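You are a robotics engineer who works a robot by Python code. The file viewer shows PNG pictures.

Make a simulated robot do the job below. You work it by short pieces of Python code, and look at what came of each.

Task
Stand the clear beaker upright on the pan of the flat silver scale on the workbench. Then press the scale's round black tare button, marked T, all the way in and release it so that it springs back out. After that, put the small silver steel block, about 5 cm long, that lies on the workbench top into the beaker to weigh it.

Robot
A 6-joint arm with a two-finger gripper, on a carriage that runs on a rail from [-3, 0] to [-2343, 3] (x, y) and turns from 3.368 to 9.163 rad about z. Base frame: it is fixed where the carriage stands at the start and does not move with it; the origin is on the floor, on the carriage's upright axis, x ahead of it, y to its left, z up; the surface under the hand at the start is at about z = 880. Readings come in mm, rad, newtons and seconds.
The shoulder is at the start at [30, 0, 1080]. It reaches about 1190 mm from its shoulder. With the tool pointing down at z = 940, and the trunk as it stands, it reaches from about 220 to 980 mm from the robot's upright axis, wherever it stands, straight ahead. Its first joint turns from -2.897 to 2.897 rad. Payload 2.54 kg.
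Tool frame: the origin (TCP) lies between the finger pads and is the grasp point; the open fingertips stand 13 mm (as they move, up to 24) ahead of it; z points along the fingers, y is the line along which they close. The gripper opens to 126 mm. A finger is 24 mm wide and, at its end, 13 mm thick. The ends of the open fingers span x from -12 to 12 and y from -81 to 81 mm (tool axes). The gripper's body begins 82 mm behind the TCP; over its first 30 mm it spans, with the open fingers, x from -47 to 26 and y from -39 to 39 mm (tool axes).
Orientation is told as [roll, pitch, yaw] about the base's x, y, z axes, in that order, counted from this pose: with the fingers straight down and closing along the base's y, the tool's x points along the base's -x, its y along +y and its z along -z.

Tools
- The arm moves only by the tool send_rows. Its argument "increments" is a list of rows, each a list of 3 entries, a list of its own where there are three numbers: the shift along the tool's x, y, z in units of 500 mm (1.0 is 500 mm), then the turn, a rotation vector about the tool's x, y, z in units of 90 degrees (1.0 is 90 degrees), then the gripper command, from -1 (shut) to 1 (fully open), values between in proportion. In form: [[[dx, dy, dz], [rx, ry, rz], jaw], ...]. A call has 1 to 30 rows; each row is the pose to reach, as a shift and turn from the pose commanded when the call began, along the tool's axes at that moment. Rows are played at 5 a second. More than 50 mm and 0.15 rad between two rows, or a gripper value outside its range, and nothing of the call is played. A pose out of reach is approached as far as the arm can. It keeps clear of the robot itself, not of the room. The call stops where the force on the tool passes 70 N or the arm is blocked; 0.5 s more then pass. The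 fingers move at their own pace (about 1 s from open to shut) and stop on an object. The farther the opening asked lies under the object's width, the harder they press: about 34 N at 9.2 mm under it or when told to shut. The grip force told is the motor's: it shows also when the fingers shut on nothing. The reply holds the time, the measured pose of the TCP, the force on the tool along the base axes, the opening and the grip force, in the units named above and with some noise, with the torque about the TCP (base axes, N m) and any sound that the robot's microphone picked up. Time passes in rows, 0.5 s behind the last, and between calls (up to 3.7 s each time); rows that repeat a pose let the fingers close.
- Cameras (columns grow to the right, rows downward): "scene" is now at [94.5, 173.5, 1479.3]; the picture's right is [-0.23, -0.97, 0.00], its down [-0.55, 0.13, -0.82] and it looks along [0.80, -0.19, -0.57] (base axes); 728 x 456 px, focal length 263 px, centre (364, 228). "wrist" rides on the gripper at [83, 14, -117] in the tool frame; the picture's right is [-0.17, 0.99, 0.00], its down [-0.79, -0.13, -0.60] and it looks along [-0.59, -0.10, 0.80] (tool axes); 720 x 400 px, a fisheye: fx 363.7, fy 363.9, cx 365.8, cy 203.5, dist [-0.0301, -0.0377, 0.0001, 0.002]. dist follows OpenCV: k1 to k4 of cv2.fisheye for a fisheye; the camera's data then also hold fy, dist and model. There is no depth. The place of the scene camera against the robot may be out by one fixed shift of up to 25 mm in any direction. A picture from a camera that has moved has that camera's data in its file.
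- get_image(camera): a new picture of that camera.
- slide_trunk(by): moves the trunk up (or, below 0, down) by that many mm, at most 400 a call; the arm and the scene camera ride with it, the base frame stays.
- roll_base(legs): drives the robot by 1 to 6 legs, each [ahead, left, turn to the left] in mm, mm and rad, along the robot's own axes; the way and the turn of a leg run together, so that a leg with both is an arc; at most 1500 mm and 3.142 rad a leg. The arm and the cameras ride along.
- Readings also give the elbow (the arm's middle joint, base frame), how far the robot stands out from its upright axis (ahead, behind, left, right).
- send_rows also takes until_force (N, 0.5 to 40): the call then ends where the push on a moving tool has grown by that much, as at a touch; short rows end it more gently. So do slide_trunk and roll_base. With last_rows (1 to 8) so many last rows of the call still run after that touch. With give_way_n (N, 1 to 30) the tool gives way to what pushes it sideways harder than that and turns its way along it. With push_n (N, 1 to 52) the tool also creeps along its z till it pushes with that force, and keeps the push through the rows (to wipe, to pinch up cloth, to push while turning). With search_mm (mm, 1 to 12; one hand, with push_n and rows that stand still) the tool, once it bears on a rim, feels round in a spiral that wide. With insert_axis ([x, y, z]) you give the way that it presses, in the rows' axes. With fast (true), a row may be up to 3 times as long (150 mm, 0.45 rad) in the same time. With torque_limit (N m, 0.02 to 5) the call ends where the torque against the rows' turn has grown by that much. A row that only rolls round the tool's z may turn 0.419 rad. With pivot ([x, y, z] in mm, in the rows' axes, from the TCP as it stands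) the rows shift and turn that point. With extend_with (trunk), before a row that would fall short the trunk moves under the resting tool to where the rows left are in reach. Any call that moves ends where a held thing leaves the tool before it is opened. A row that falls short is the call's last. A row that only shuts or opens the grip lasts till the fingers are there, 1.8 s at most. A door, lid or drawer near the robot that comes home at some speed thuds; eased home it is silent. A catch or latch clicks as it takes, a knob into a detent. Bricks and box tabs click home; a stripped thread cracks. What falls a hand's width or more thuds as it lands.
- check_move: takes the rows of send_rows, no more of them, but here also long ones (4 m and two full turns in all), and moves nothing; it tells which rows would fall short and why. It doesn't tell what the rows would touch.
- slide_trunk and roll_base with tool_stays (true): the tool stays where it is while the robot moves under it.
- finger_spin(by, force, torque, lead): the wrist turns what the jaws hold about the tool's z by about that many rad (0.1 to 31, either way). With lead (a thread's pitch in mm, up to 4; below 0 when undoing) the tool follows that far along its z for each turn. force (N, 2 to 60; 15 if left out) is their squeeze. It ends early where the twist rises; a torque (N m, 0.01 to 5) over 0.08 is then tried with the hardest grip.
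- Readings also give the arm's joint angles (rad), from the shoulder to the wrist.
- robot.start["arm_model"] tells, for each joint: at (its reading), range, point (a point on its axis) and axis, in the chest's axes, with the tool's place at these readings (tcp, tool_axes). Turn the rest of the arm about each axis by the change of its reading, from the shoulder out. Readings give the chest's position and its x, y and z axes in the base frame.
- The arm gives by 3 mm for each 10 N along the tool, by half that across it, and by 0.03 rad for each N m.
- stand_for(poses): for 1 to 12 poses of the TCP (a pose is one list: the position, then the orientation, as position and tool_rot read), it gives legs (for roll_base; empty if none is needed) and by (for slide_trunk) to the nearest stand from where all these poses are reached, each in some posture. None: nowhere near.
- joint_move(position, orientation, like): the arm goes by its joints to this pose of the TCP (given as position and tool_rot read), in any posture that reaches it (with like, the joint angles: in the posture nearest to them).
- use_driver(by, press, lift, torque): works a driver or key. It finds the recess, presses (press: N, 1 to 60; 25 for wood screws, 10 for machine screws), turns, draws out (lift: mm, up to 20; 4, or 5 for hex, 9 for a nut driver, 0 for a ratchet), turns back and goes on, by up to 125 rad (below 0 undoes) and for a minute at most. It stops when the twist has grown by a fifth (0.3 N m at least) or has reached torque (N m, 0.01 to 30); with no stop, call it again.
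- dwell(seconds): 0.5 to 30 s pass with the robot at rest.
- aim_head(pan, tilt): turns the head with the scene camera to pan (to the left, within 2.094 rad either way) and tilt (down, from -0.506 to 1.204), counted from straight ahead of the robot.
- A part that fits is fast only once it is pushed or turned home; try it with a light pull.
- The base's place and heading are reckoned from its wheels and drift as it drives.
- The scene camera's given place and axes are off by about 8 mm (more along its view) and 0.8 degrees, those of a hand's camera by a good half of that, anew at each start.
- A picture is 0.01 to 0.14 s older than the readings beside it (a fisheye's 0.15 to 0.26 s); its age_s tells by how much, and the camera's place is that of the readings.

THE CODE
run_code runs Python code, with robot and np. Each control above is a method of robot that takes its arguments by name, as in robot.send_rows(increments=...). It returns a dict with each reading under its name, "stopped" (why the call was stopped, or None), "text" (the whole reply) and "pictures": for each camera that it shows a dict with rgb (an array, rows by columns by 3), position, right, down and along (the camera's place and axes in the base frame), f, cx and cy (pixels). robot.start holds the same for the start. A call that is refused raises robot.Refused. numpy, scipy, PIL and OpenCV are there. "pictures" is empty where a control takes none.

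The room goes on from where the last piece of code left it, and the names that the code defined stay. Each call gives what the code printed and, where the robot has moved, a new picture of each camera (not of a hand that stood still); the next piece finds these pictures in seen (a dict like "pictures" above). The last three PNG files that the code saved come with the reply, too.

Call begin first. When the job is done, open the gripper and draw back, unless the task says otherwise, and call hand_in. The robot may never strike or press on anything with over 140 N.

Request:
begin()

```text
The code runs in /workdir/runs/start0.
time: 0.0
position: [396.9, -356.7, 1247.9]
tool_rot: [0.001, -0.001, 0.0]
wrist_force: [-0.1, 0.5, -0.4]
ft_torque: [0.03, -0.02, 0.0]
finger_gap: 124.7
finger_force: 0.1
joint angles: [0.771, 0.003, 0.0, 1.677, 0.0, 1.571, -0.771]
elbow: [32.0, -1.0, 1524.9]
trunk travel left (down, up): [-300.0, 190.0]
robot x, y, heading: [-1.1, -1.7, -0.005]
stands out: [451.0, 2573.0, 296.0, 438.0]
chest position: [-0.9, 0.7, 1079.9]
chest axes: [[1.0, 0.0, 0.0], [0.0, 1.0, 0.0], [0.0, 0.0, 1.0]]
head pan, tilt: [-0.227, 0.6]
at 0 s; pictures: scene, wrist
```

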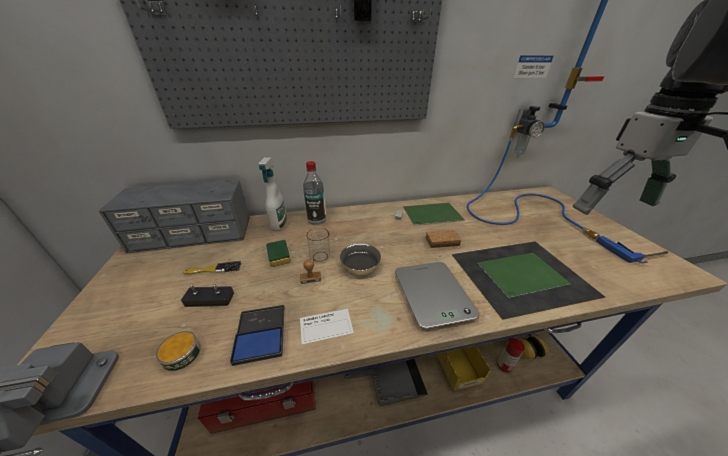

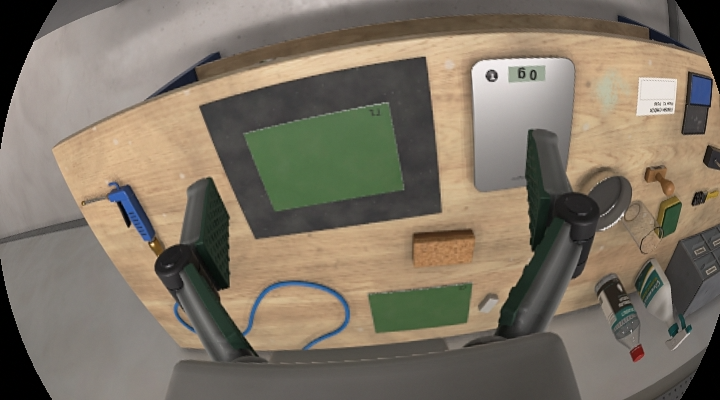

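```python
import pprint
from PIL import Image
s=robot.start
for k,v in s.items():
    if k!='pictures': print(k, v)
for c,p in s['pictures'].items():
    print(c,{k:v for k,v in p.items() if k!='rgb'})
def crop(p,box,name,k=4):
    im=Image.fromarray(p['rgb']).crop(box); im=im.resize((im.width*k,im.height*k),Image.BICUBIC); im.save(name)
crop(s['pictures']['scene'],(250,150,510,340),'a.png',5)
crop(s['pictures']['wrist'],(400,30,720,380),'b.png',3)
```

```text
stopped None
text time: 0.0
position: [396.9, -356.7, 1247.9]
tool_rot: [0.001, -0.001, 0.0]
wrist_force: [-0.1, 0.5, -0.4]
ft_torque: [0.03, -0.02, 0.0]
finger_gap: 124.7
finger_force: 0.1
joint angles: [0.771, 0.003, 0.0, 1.677, 0.0, 1.571, -0.771]
elbow: [32.0, -1.0, 1524.9]
trunk travel left (down, up): [-300.0, 190.0]
robot x, y, heading: [-1.1, -1.7, -0.005]
stands out: [451.0, 2573.0, 296.0, 438.0]
chest position: [-0.9, 0.7, 1079.9]
chest axes: [[1.0, 0.0, 0.0], [0.0, 1.0, 0.0], [0.0, 0.0, 1.0]]
head pan, tilt: [-0.227, 0.6]
time 0.0
position [396.9, -356.7, 1247.9]
tool_rot [0.001, -0.001, 0.0]
wrist_force [-0.1, 0.5, -0.4]
ft_torque [0.03, -0.02, 0.0]
finger_gap 124.7
finger_force 0.1
joint angles [0.771, 0.003, 0.0, 1.677, 0.0, 1.571, -0.771]
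elbow [32.0, -1.0, 1524.9]
trunk travel left (down, up) [-300.0, 190.0]
robot x, y, heading [-1.1, -1.7, -0.005]
stands out [451.0, 2573.0, 296.0, 438.0]
chest position [-0.9, 0.7, 1079.9]
chest axes [[1.0, 0.0, 0.0], [0.0, 1.0, 0.0], [0.0, 0.0, 1.0]]
head pan, tilt [-0.227, 0.6]
arm_model {'at': [0.77126, 0.00367, 0.0, 1.67813, -0.00017, 1.5708, -0.77126], 'range': [[-2.86234, 2.86234], [-0.90757, 1.46608], [0.0, 0.0], [0.48869, 2.9147], [-2.86234, 2.86234], [-2.00713, 2.00713], [-3.00197, 3.00197]], 'point': [[30.0, 0.0, -178.0], [30.0, 0.0, 0.0], [30.4, -0.3, 134.2], [31.2, -1.1, 447.2], [325.5, -287.2, 403.0], [397.2, -356.9, 403.0], [397.2, -356.9, 338.0]], 'axis': [[0.0, 0.0, -1.0], [0.0, 0.0, 0.0], [0.0, 0.0, 0.0], [0.0, 0.0, 0.0], [0.717, -0.6971, 0.0], [0.6971, 0.717, -0.0001], [0.0, -0.0001, -1.0]], 'slides': [False, False, False, False, False, False, False], 'tcp': [397.2, -357.0, 167.3], 'tool_axes': [[-1.0, 0.0, 0.0], [0.0, 1.0, -0.0001], [0.0, -0.0001, -1.0]]}
scene {'position': array([  94.5,  173.5, 1479.3]), 'right': array([-0.2252, -0.9743,  0.    ]), 'down': array([-0.551 ,  0.1273, -0.8248]), 'along': array([ 0.8036, -0.1857, -0.5655]), 'f': 262.8, 'cx': 364.0, 'cy': 228.0, 'age_s': 0.089}
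wrist {'position': array([ 314.1, -341.6, 1363.7]), 'right': array([1.651e-01, 9.863e-01, 1.000e-04]), 'down': array([ 0.7912, -0.1325,  0.5971]), 'along': array([ 0.5889, -0.0985, -0.8022]), 'f': 363.7, 'cx': 365.8, 'cy': 203.5, 'fy': 363.9, 'dist': array([-0.0301, -0.0377,  0.0001,  0.002 ]), 'model': 'fisheye', 'age_s': 0.212}
at 0 s; pictures: a.png, b.png
```

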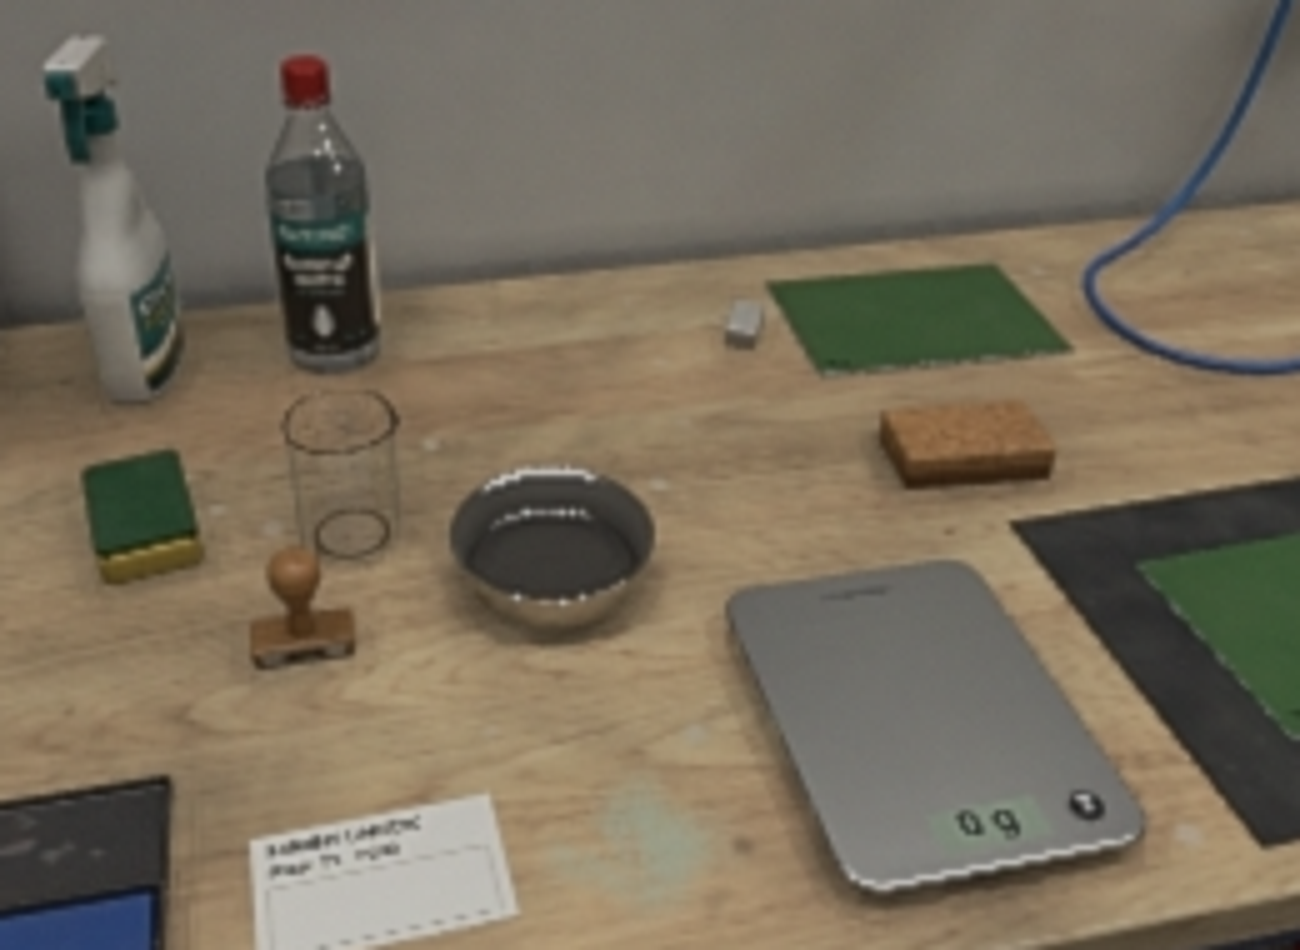

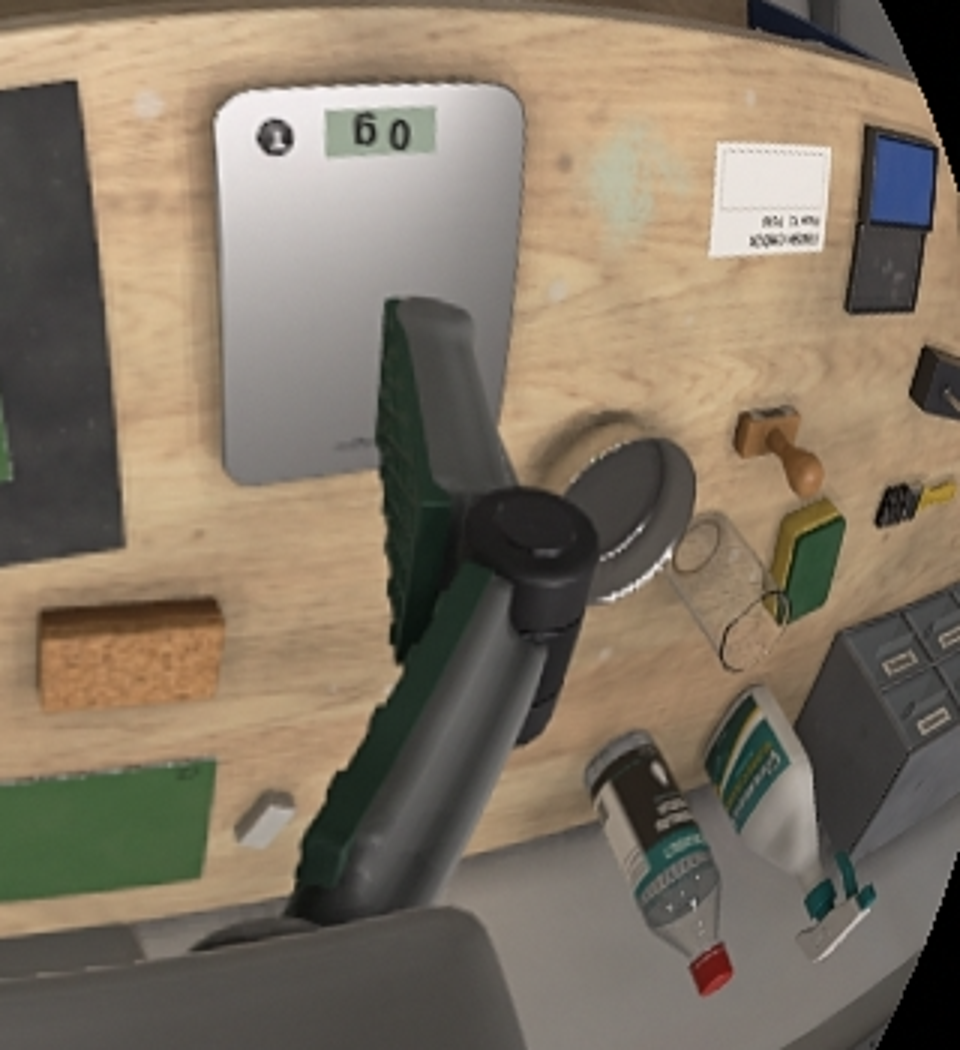

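```python
import cv2
from scipy.spatial.transform import Rotation as Rot
R0=np.diag([-1.,1,-1])
def ray(p,u,v):
    if p.get('model')=='fisheye':
        K=np.array([[p['f'],0,p['cx']],[0,p['fy'],p['cy']],[0,0,1]])
        xd=(u-p['cx'])/p['f']; yd=(v-p['cy'])/p['fy']; td=np.hypot(xd,yd); t=td; k=p['dist']
        for i in range(30):
            t=td/(1+k[0]*t**2+k[1]*t**4+k[2]*t**6+k[3]*t**8)
        sc=np.sin(t)/max(td,1e-9)
        d=np.array([xd*sc,yd*sc,np.cos(t)])
    else:
        d=np.array([(u-p['cx'])/p['f'],(v-p['cy'])/p['f'],1.])
    w=d[0]*np.array(p['right'])+d[1]*np.array(p['down'])+d[2]*np.array(p['along'])
    return np.array(p['position'],float),w/np.linalg.norm(w)
def onz(p,u,v,z):
    o,d=ray(p,u,v); return o+d*(z-o[2])/d[2]
def proj(p,X):
    X=np.atleast_2d(X)-p['position']
    x=X@p['right'];y=X@p['down'];z=X@p['along']
    if p.get('model')=='fisheye':
        r=np.hypot(x,y);t=np.arctan2(r,z);k=p['dist']
        td=t*(1+k[0]*t**2+k[1]*t**4+k[2]*t**6+k[3]*t**8)
        return np.stack([p['cx']+p['f']*td*x/np.maximum(r,1e-9),p['cy']+p['fy']*td*y/np.maximum(r,1e-9)],1)
    return np.stack([p['cx']+p['f']*x/z,p['cy']+p['f']*y/z],1)
def tri(obs):
    A=np.zeros((3,3));b=np.zeros(3);rs=[]
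    for p,u,v in obs:
        o,d=ray(p,u,v);M=np.eye(3)-np.outer(d,d);A+=M;b+=M@o;rs.append((o,M))
    X=np.linalg.solve(A,b)
    return X,[round(float(np.linalg.norm(M@(X-o))),1) for o,M in rs]
np.set_printoptions(precision=1,suppress=True)
S0=s['pictures']['scene'];W0=s['pictures']['wrist']
def a(u,v): return (S0,250+u/5-.5,150+v/5-.5)
def b(u,v): return (W0,400+u/3-.5,30+v/3-.5)
for n,o in dict(button=[a(1085,804),b(274,136)],block=[a(745,315),b(264,822)],bbot=[a(352,533),b(696,546)],btop=[a(341,421),b(754,631)],
   cap=[a(305,65),b(714,982)],gcorner=[a(822,377),b(216,760)],gc2=[a(768,284),b(201,877)],mat=[a(1011,522),b(125,546)],paper=[a(491,795),b(709,256)],stamp=[a(294,572),b(803,474)]).items():
    print(n,*tri(o),onz(*o[0],880),onz(*o[1],880))
for uv in [(728,595),(965,560),(1148,835),(862,895)]: print(onz(*a(*uv),900))
print('bowl',onz(*a(552,535),930),onz(*a(450,535),930),onz(*a(655,535),930))
print('rim',onz(*a(283,425),985),onz(*a(400,418),985))
```

```text
button [ 470.4 -194.5  903. ] [3.6, 3.6] [ 489.7 -209.   880. ] [ 474.4 -188.8  880. ]
block [ 974.2 -179.3  905.8] [8.3, 8.3] [1029.7 -198.8  880. ] [ 996.3 -173.4  880. ]
bbot [790.6 164.7 886.9] [8.4, 8.4] [811.9 165.6 880. ] [785.8 164.1 880. ]
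btop [790.  163.2 980.9] [8.5, 8.5] [948.5 161.9 880. ] [898.8 284.  880. ]
cap [1011.6  156.  1135. ] [9.2, 9.2] [1737.5  141.7  880. ] [1728.7  672.7  880. ]
gcorner [ 900.2 -218.4  892.3] [2.8, 2.8] [ 921.9 -227.9  880. ] [ 910.9 -216.1  880. ]
gc2 [1041.  -223.7  896.9] [4.4, 4.4] [1077.2 -237.6  880. ] [1059.1 -220.6  880. ]
mat [ 701.1 -277.3  892.9] [3.3, 3.3] [ 719.1 -288.2  880. ] [ 707.4 -276.5  880. ]
paper [558.3 109.8 884.6] [6.3, 6.3] [569.7 110.3 880. ] [553.8 109.2 880. ]
stamp [691.5 201.9 945.6] [9.1, 9.1] [780.3 207.2 880. ] [737.  275.5 880. ]
[673.3 -61.8 900. ]
[ 669.9 -224.3  900. ]
[ 451.3 -217.8  900. ]
[451.8 -57.8 900. ]
bowl [721.3  42.1 930. ] [736.  105.5 930. ] [706.5 -22.  930. ]
rim [802.8 200.6 985. ] [793.6 126.5 985. ]
at 0 s; pictures: none, as the robot has not moved
```

```python
st={'last':s}
def Rof(r): return Rot.from_euler('xyz',r['tool_rot']).as_matrix()@R0
def Rrpy(r,p,y): return Rot.from_euler('xyz',[r,p,y]).as_matrix()@R0
def show(r):
    print('t',r['time'],'pos',r['position'],'rot',r['tool_rot'],'F',r['wrist_force'],'gap',r['finger_gap'],'gf',r['finger_force'],'stopped',r['stopped'])
    for l in r['text'].split('\n'):
        if not any(l.startswith(k) for k in ['time','position','tool_rot','wrist_force','finger_','joint angles','elbow','trunk travel','robot x','stands out','chest','head pan','ft_torque']): print('   >',l)
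st['jaw']=1.0
def jawof(gap): return float(np.clip(gap/126*2-1,-1,1))
def mkrows(P,R=None,jaw=None,step=30,astep=0.1,hold=0):
    r=st['last'];p0=np.array(r['position']);Rc=Rof(r)
    if R is None: R=Rc
    if jaw is None: jaw=st['jaw']
    d=Rc.T@(np.array(P,float)-p0); w=Rot.from_matrix(Rc.T@R).as_rotvec()
    n=max(1,int(np.ceil(np.linalg.norm(d)/step)),int(np.ceil(np.linalg.norm(w)/astep)))
    rows=[[list(d*i/n/500),list(w*i/n/(np.pi/2)),jaw] for i in range(1,n+1)]
    return rows+[rows[-1]]*hold
def send(rows,quiet=False,**kw):
    r=robot.send_rows(increments=[[[float(x) for x in a],[float(x) for x in b],float(c)] for a,b,c in rows],**kw);st['last']=r;st['jaw']=rows[-1][2]
    if not quiet: show(r)
    return r
def go(P,R=None,jaw=None,step=30,astep=0.1,hold=1,quiet=False,**kw):
    rows=mkrows(P,R,jaw,step,astep,hold)
    assert len(rows)<=30,len(rows)
    return send(rows,quiet,**kw)
V={}
def snap(name,cam='wrist'):
    r=robot.get_image(camera=cam)
    p=r['pictures'][cam] if 'pictures' in r else r
    V[name]=p; return p
r=go([560,-150,1130],R0,hold=3)
print(r['pictures'].keys())
p=snap('w1');Image.fromarray(p['rgb']).resize((1440,800),Image.BICUBIC).save('a.png')
r=go([760,140,1130],R0,hold=3)
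p=snap('w2');Image.fromarray(p['rgb']).resize((1440,800),Image.BICUBIC).save('b.png')
```

```text
t 2.8 pos [562.5, -149.2, 1126.7] rot [-0.001, -0.001, 0.0] F [0.8, -0.6, -0.2] gap 124.7 gf 0.2 stopped None
   > mean force: [0.46, 0.79, -0.26]
   > joints allow a turn about the tool's z of: [3.142, -2.618]
dict_keys([])
t 5.8 pos [757.0, 138.3, 1130.0] rot [-0.001, -0.001, 0.0] F [0.0, -0.4, 0.1] gap 124.7 gf 0.0 stopped None
   > mean force: [0.66, 0.34, -0.06]
   > joints allow a turn about the tool's z of: [2.793, -3.142]
at 6 s; pictures: scene, wrist, a.png, b.png
```

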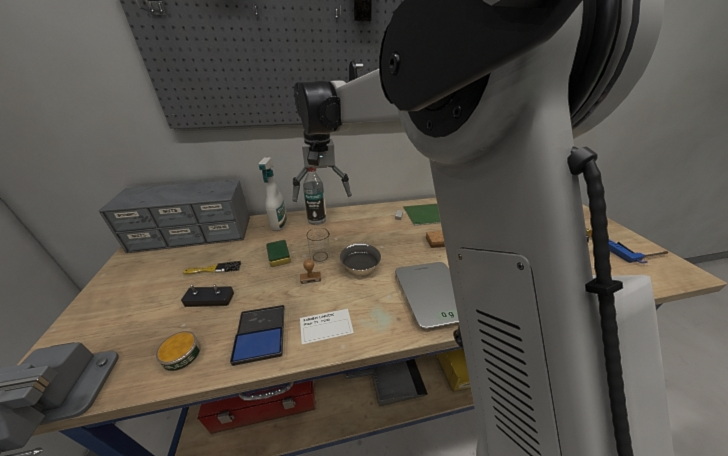

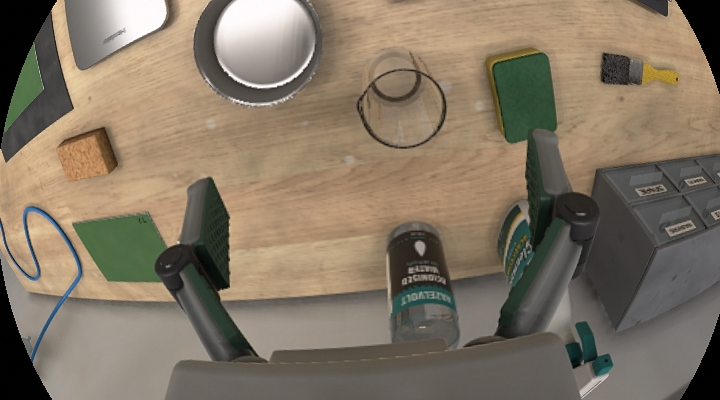

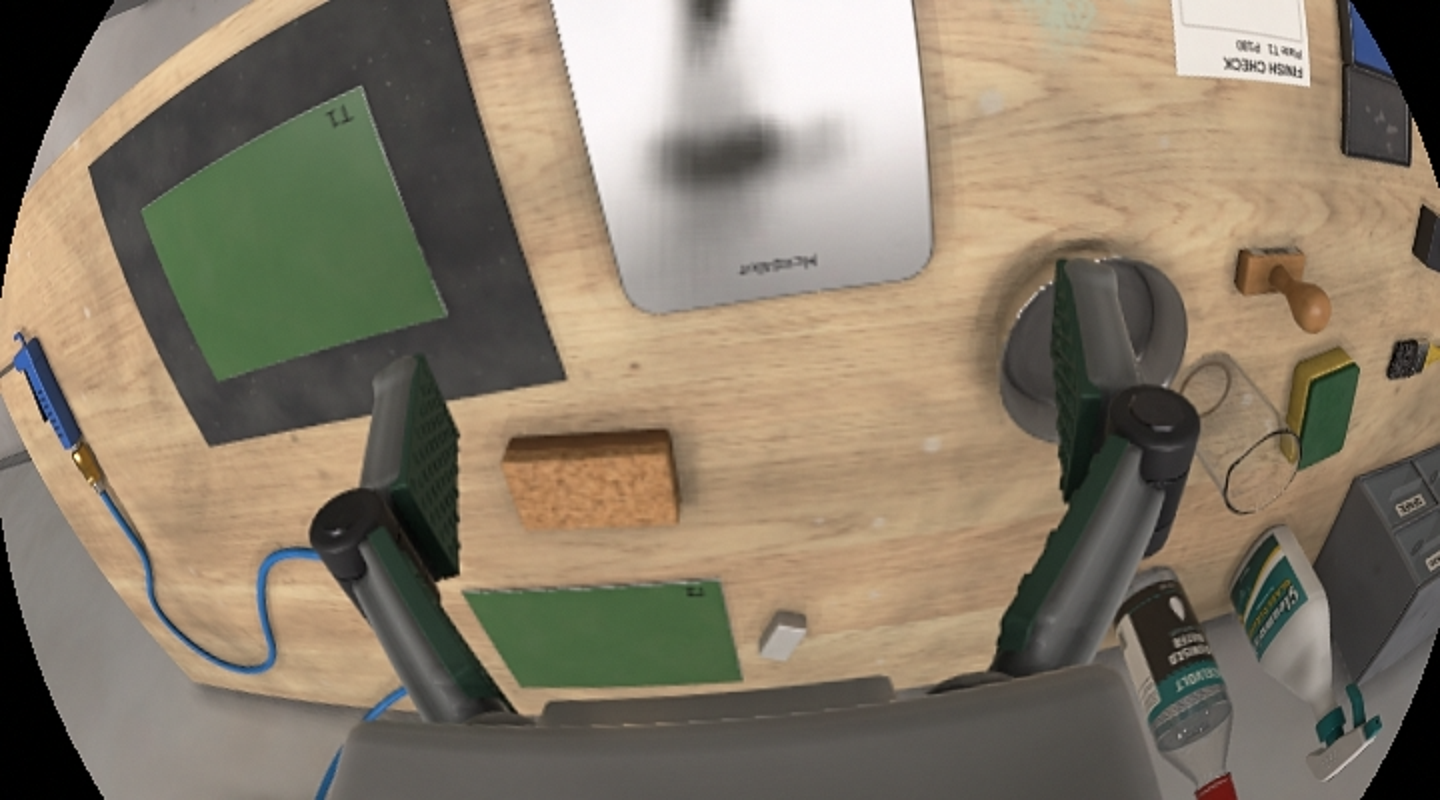

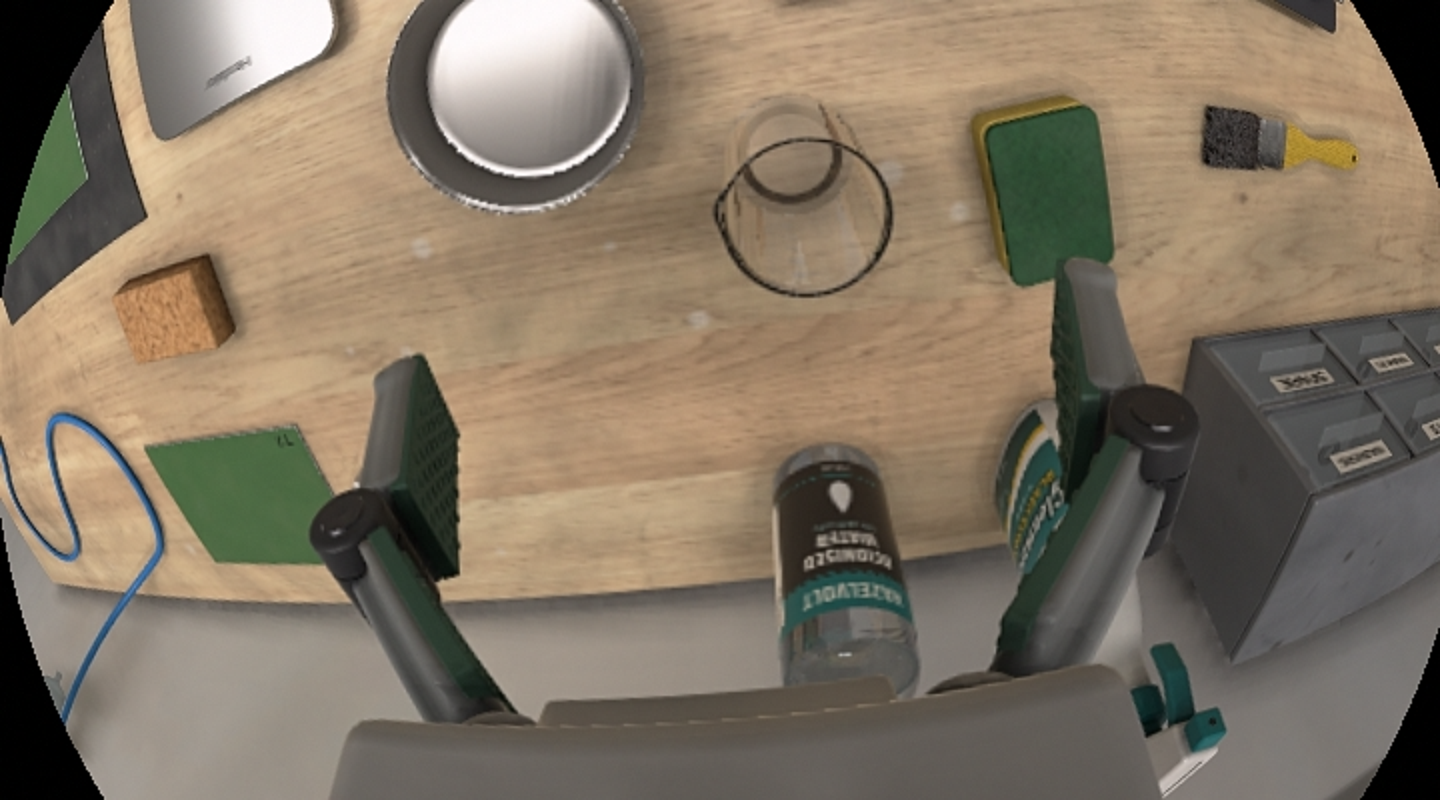

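```python
def big(p,name,k=2): Image.fromarray(p['rgb']).resize((p['rgb'].shape[1]*k,p['rgb'].shape[0]*k),Image.BICUBIC).save(name)
r=go([700,165,1060],R0,hold=4)
big(snap('w3'),'a.png')
r=go([770,150,1060],Rrpy(0,0,0.8),hold=4)
big(snap('w4'),'b.png')
```

```text
t 7.5 pos [700.0, 165.9, 1061.4] rot [0.001, -0.001, 0.0] F [-0.5, 1.1, -0.7] gap 124.4 gf 0.1 stopped None
   > mean force: [-0.64, 0.17, -0.43]
   > joints allow a turn about the tool's z of: [2.618, -3.142]
t 10.2 pos [770.9, 148.8, 1058.5] rot [-0.001, 0.004, 0.803] F [-0.6, 0.0, -0.4] gap 124.7 gf 0.1 stopped None
   > mean force: [-0.03, -0.17, 0.03]
   > joints allow a turn about the tool's z of: [3.491, -2.269]
at 10 s; pictures: scene, wrist, a.png, b.png
```

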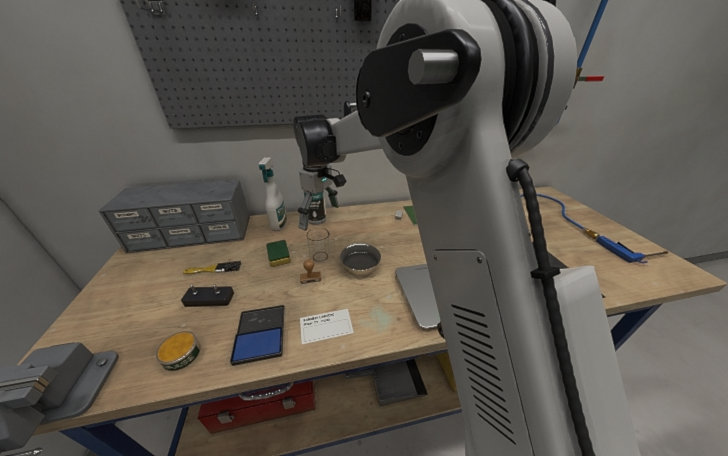

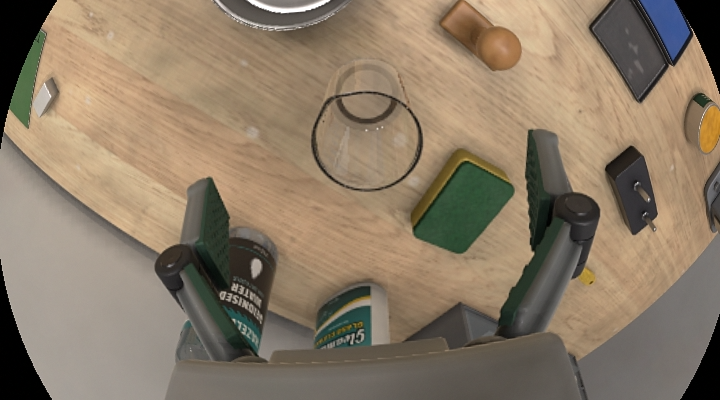

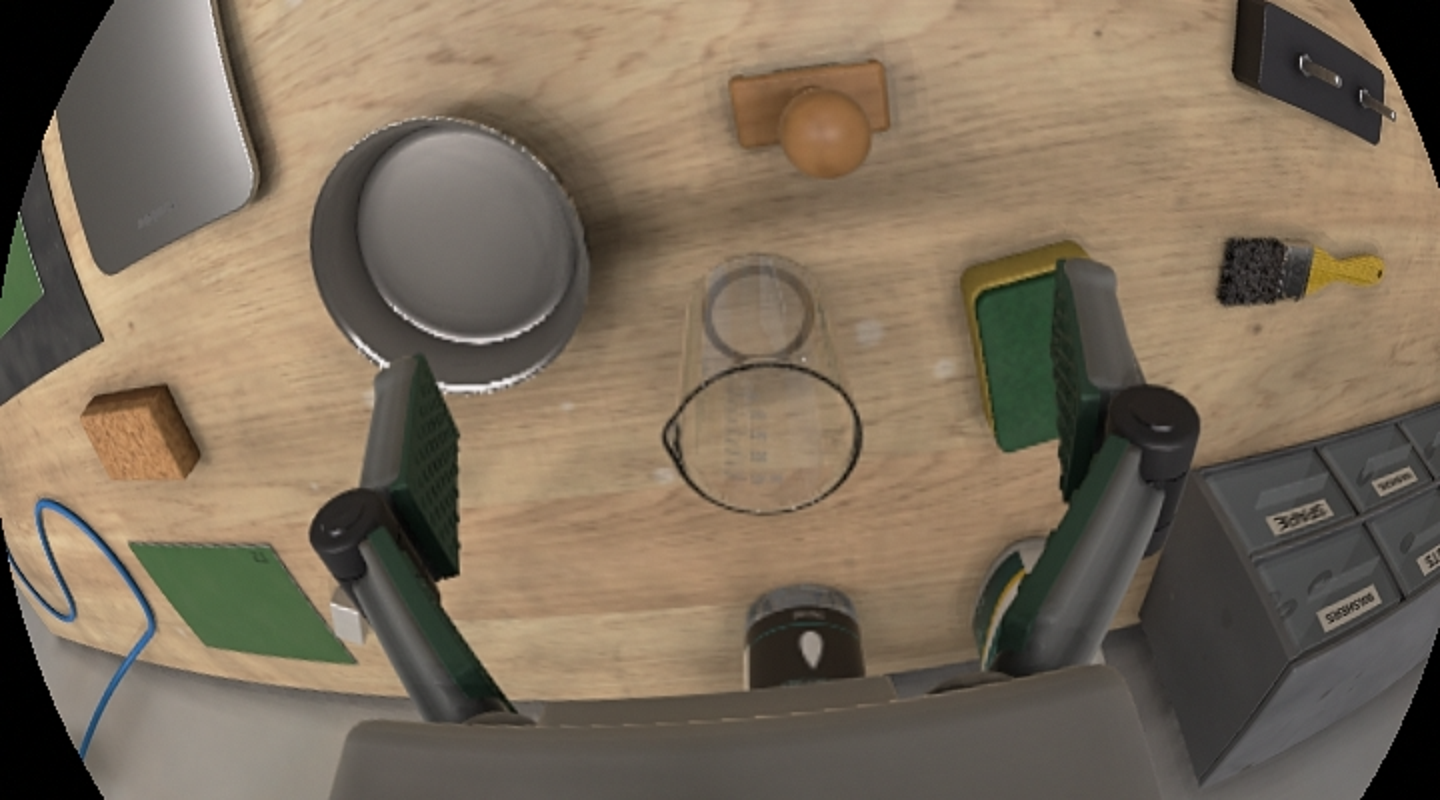

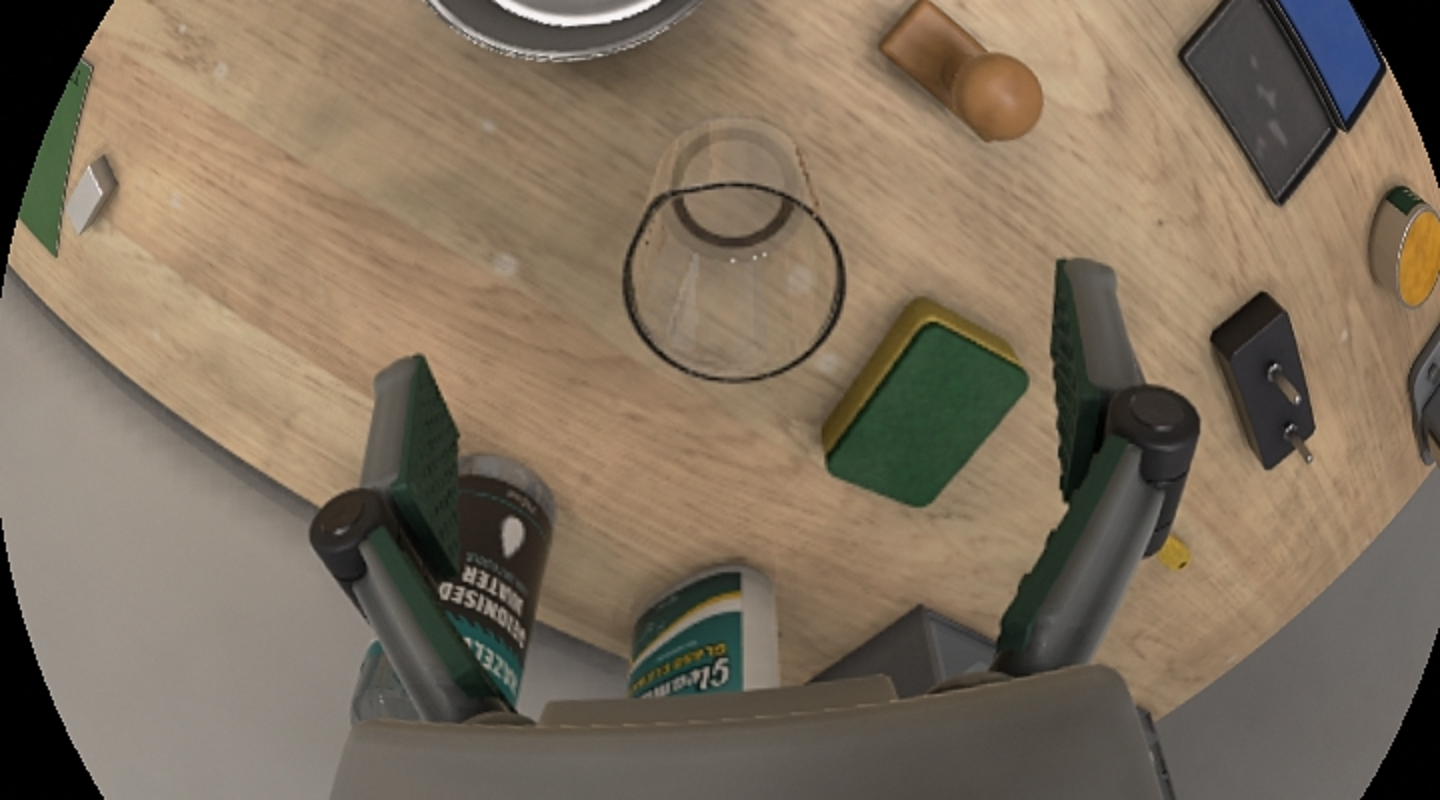

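```python
from scipy.optimize import least_squares
def h(n,u,v): return (V[n],u/2-.25,v/2-.25)
rim={'w2':[(810,139),(891,212),(805,295),(745,272),(868,268),(868,160),(760,152)],
'w3':[(768,364),(859,433),(768,513),(700,490),(835,487),(832,384),(715,377)],
'w4':[(735,185),(843,280),(735,380),(626,285),(660,350),(812,348),(810,214)],
'w1':[(1243,512),(1298,455),(1280,431),(1228,480),(1275,494)]}
def res(x):
    out=[]
    for n,pts in rim.items():
        for u,v in pts:
            X=onz(*h(n,u,v),x[2]);out.append(np.hypot(X[0]-x[0],X[1]-x[1])-x[3])
    return out
f=least_squares(res,[790,164,980,36]);print(f.x,np.array(f.fun))
print('bottom',tri([h('w2',793,153),h('w3',758,313),h('w4',733,186),h('w1',1206,389)]))
print('spot',tri([h('w2',699,319),h('w3',662,476),h('w4',505,264)]))
print('spot',tri([h('w2',892,172),h('w3',869,331),h('w4',798,281)]))
print('spot',tri([h('w2',421,248),h('w1',933,444)]))
print('matc',tri([h('w2',147,216),h('w1',566,379),h('w3',103,341),b(125,546)]))
print('block',tri([h('w1',781,640),h('w4',85,200),b(262,826)]))
# orthophotos
def ortho(p,x0,x1,y0,y1,z,res=1.0):
    xs=np.arange(x1,x0,-res);ys=np.arange(y1,y0,-res)
    X,Y=np.meshgrid(xs,ys,indexing='ij');P=np.stack([X.ravel(),Y.ravel(),np.full(X.size,z)],1)
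    uv=proj(p,P).astype(np.float32).reshape(X.shape+(2,))
    return cv2.remap(p['rgb'],uv[...,0],uv[...,1],cv2.INTER_CUBIC)
ims=[ortho(V[n],600,1000,-100,300,882) for n in ['w1','w2','w3','w4']]
Image.fromarray(np.vstack([np.hstack(ims[:2]),np.hstack(ims[2:])])).save('a.png')
```

```text
[786.1 164.5 974.1  34.3] [-0.5  1.1  0.5 -0.6  0.8  1.1 -0.9  0.7  0.8  0.9 -1.6  1.   1.1  0.
  2.3 -1.5 -1.9  1.5 -1.2 -3.4  0.3  1.5 -0.6 -0.3 -1.6  0.4]
bottom (array([785. , 164.7, 880.9]), [2.6, 1.5, 4.3, 1.6])
spot (array([878.7,  97.7, 876.2]), [1.9, 1.0, 1.9])
spot (array([809.2, 218.7, 866.2]), [1.8, 1.4, 2.0])
spot (array([798.1, -51.2, 880.3]), [0.3, 0.3])
matc (array([ 707.3, -276. ,  879.4]), [2.2, 1.0, 0.9, 0.6])
block (array([ 978.2, -178.4,  894.9]), [1.9, 1.4, 1.9])
at 10 s; pictures: a.png
```

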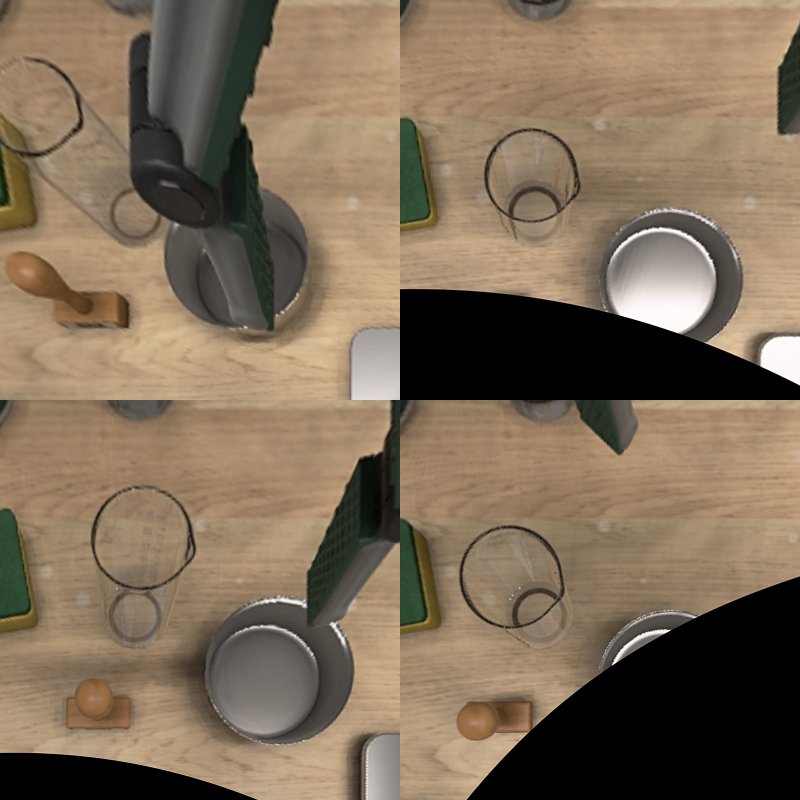

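```python
r=go([820,-20,1070],Rrpy(0,0,0.0),hold=0,quiet=True)
r=go([890,-170,1030],Rrpy(0,0,0.0),hold=4)
big(snap('w5'),'a.png')
r=go([900,-140,1000],Rrpy(0,0,-0.6),hold=4)
big(snap('w6'),'b.png')
```

```text
t 14.8 pos [888.7, -170.9, 1029.5] rot [0.003, 0.002, -0.004] F [0.0, 0.1, 0.4] gap 124.7 gf 0.0 stopped None
   > mean force: [-0.04, -0.49, 0.0]
   > joints allow a turn about the tool's z of: [3.142, -2.793]
t 16.9 pos [899.5, -139.1, 1000.3] rot [0.0, -0.001, -0.596] F [0.0, 0.8, 0.1] gap 124.7 gf 0.1 stopped None
   > mean force: [0.02, -0.22, 0.13]
   > joints allow a turn about the tool's z of: [2.443, -3.316]
at 17 s; pictures: scene, wrist, a.png, b.png
```

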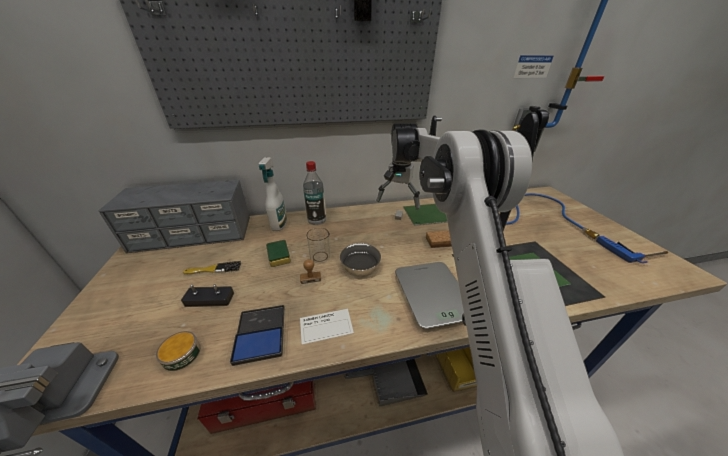

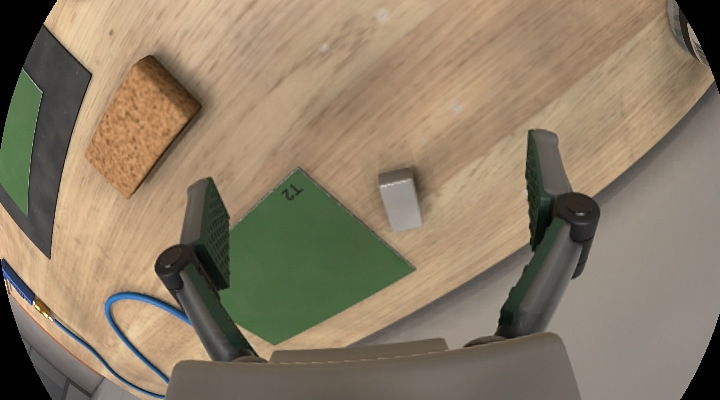

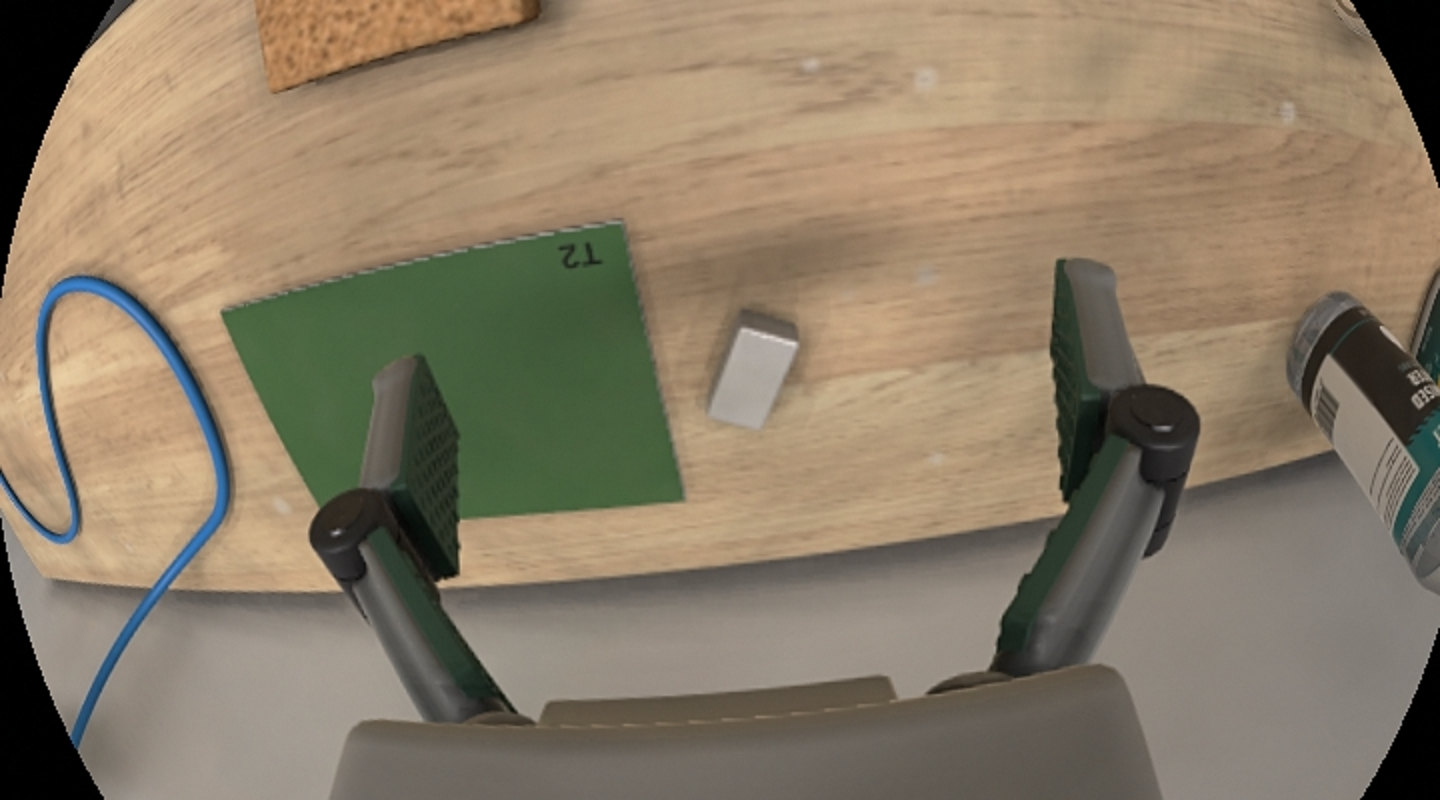

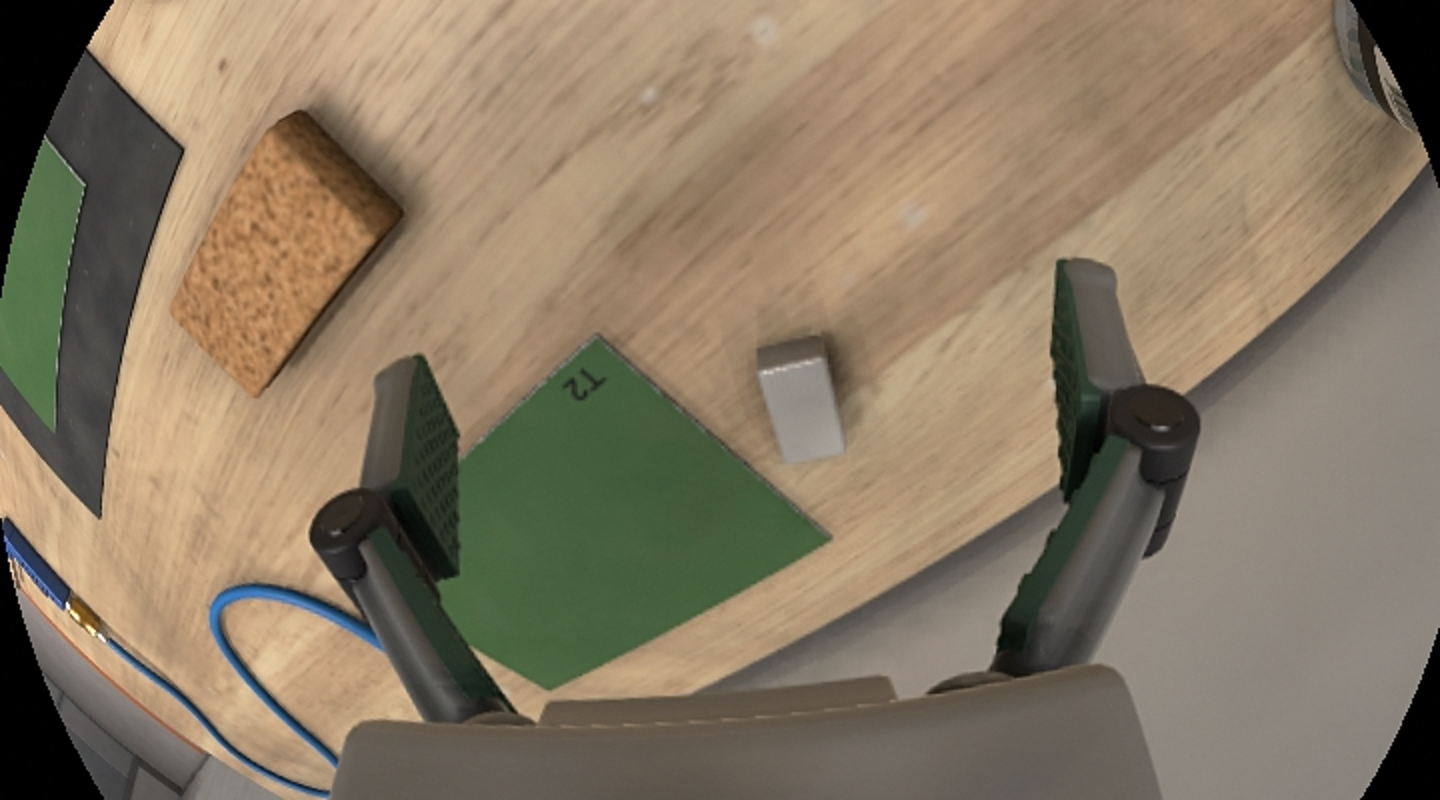

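```python
r=go([700,-150,1070],Rrpy(0,0,0.0),hold=0,quiet=True)
r=go([440,-150,1050],Rrpy(0,0,0.0),hold=4)
big(snap('w7'),'a.png')
r=go([470,-220,1000],Rrpy(0,0,0.9),hold=4)
big(snap('w8'),'b.png')
r=go([460,-160,1000],Rrpy(0,0,-0.9),hold=4)
big(snap('w9'),'c.png')
```

```text
t 21.7 pos [439.1, -151.6, 1049.9] rot [0.002, 0.004, 0.005] F [-0.5, -0.1, 1.5] gap 124.4 gf 0.1 stopped None
   > mean force: [-0.62, -0.1, 0.17]
   > joints allow a turn about the tool's z of: [3.316, -2.618]
t 24.4 pos [469.6, -217.6, 1002.3] rot [-0.003, 0.004, 0.899] F [0.0, -0.2, 0.3] gap 124.8 gf 0.0 stopped None
   > mean force: [0.06, 0.03, -0.35]
   > joints allow a turn about the tool's z of: [4.363, -1.571]
t 28.9 pos [460.7, -160.2, 999.3] rot [-0.002, 0.002, -0.897] F [-0.9, 0.2, 0.1] gap 124.8 gf 0.0 stopped None
   > mean force: [0.15, 0.13, 0.31]
   > joints allow a turn about the tool's z of: [2.443, -3.491]
at 29 s; pictures: scene, wrist, a.png, b.png, c.png
```

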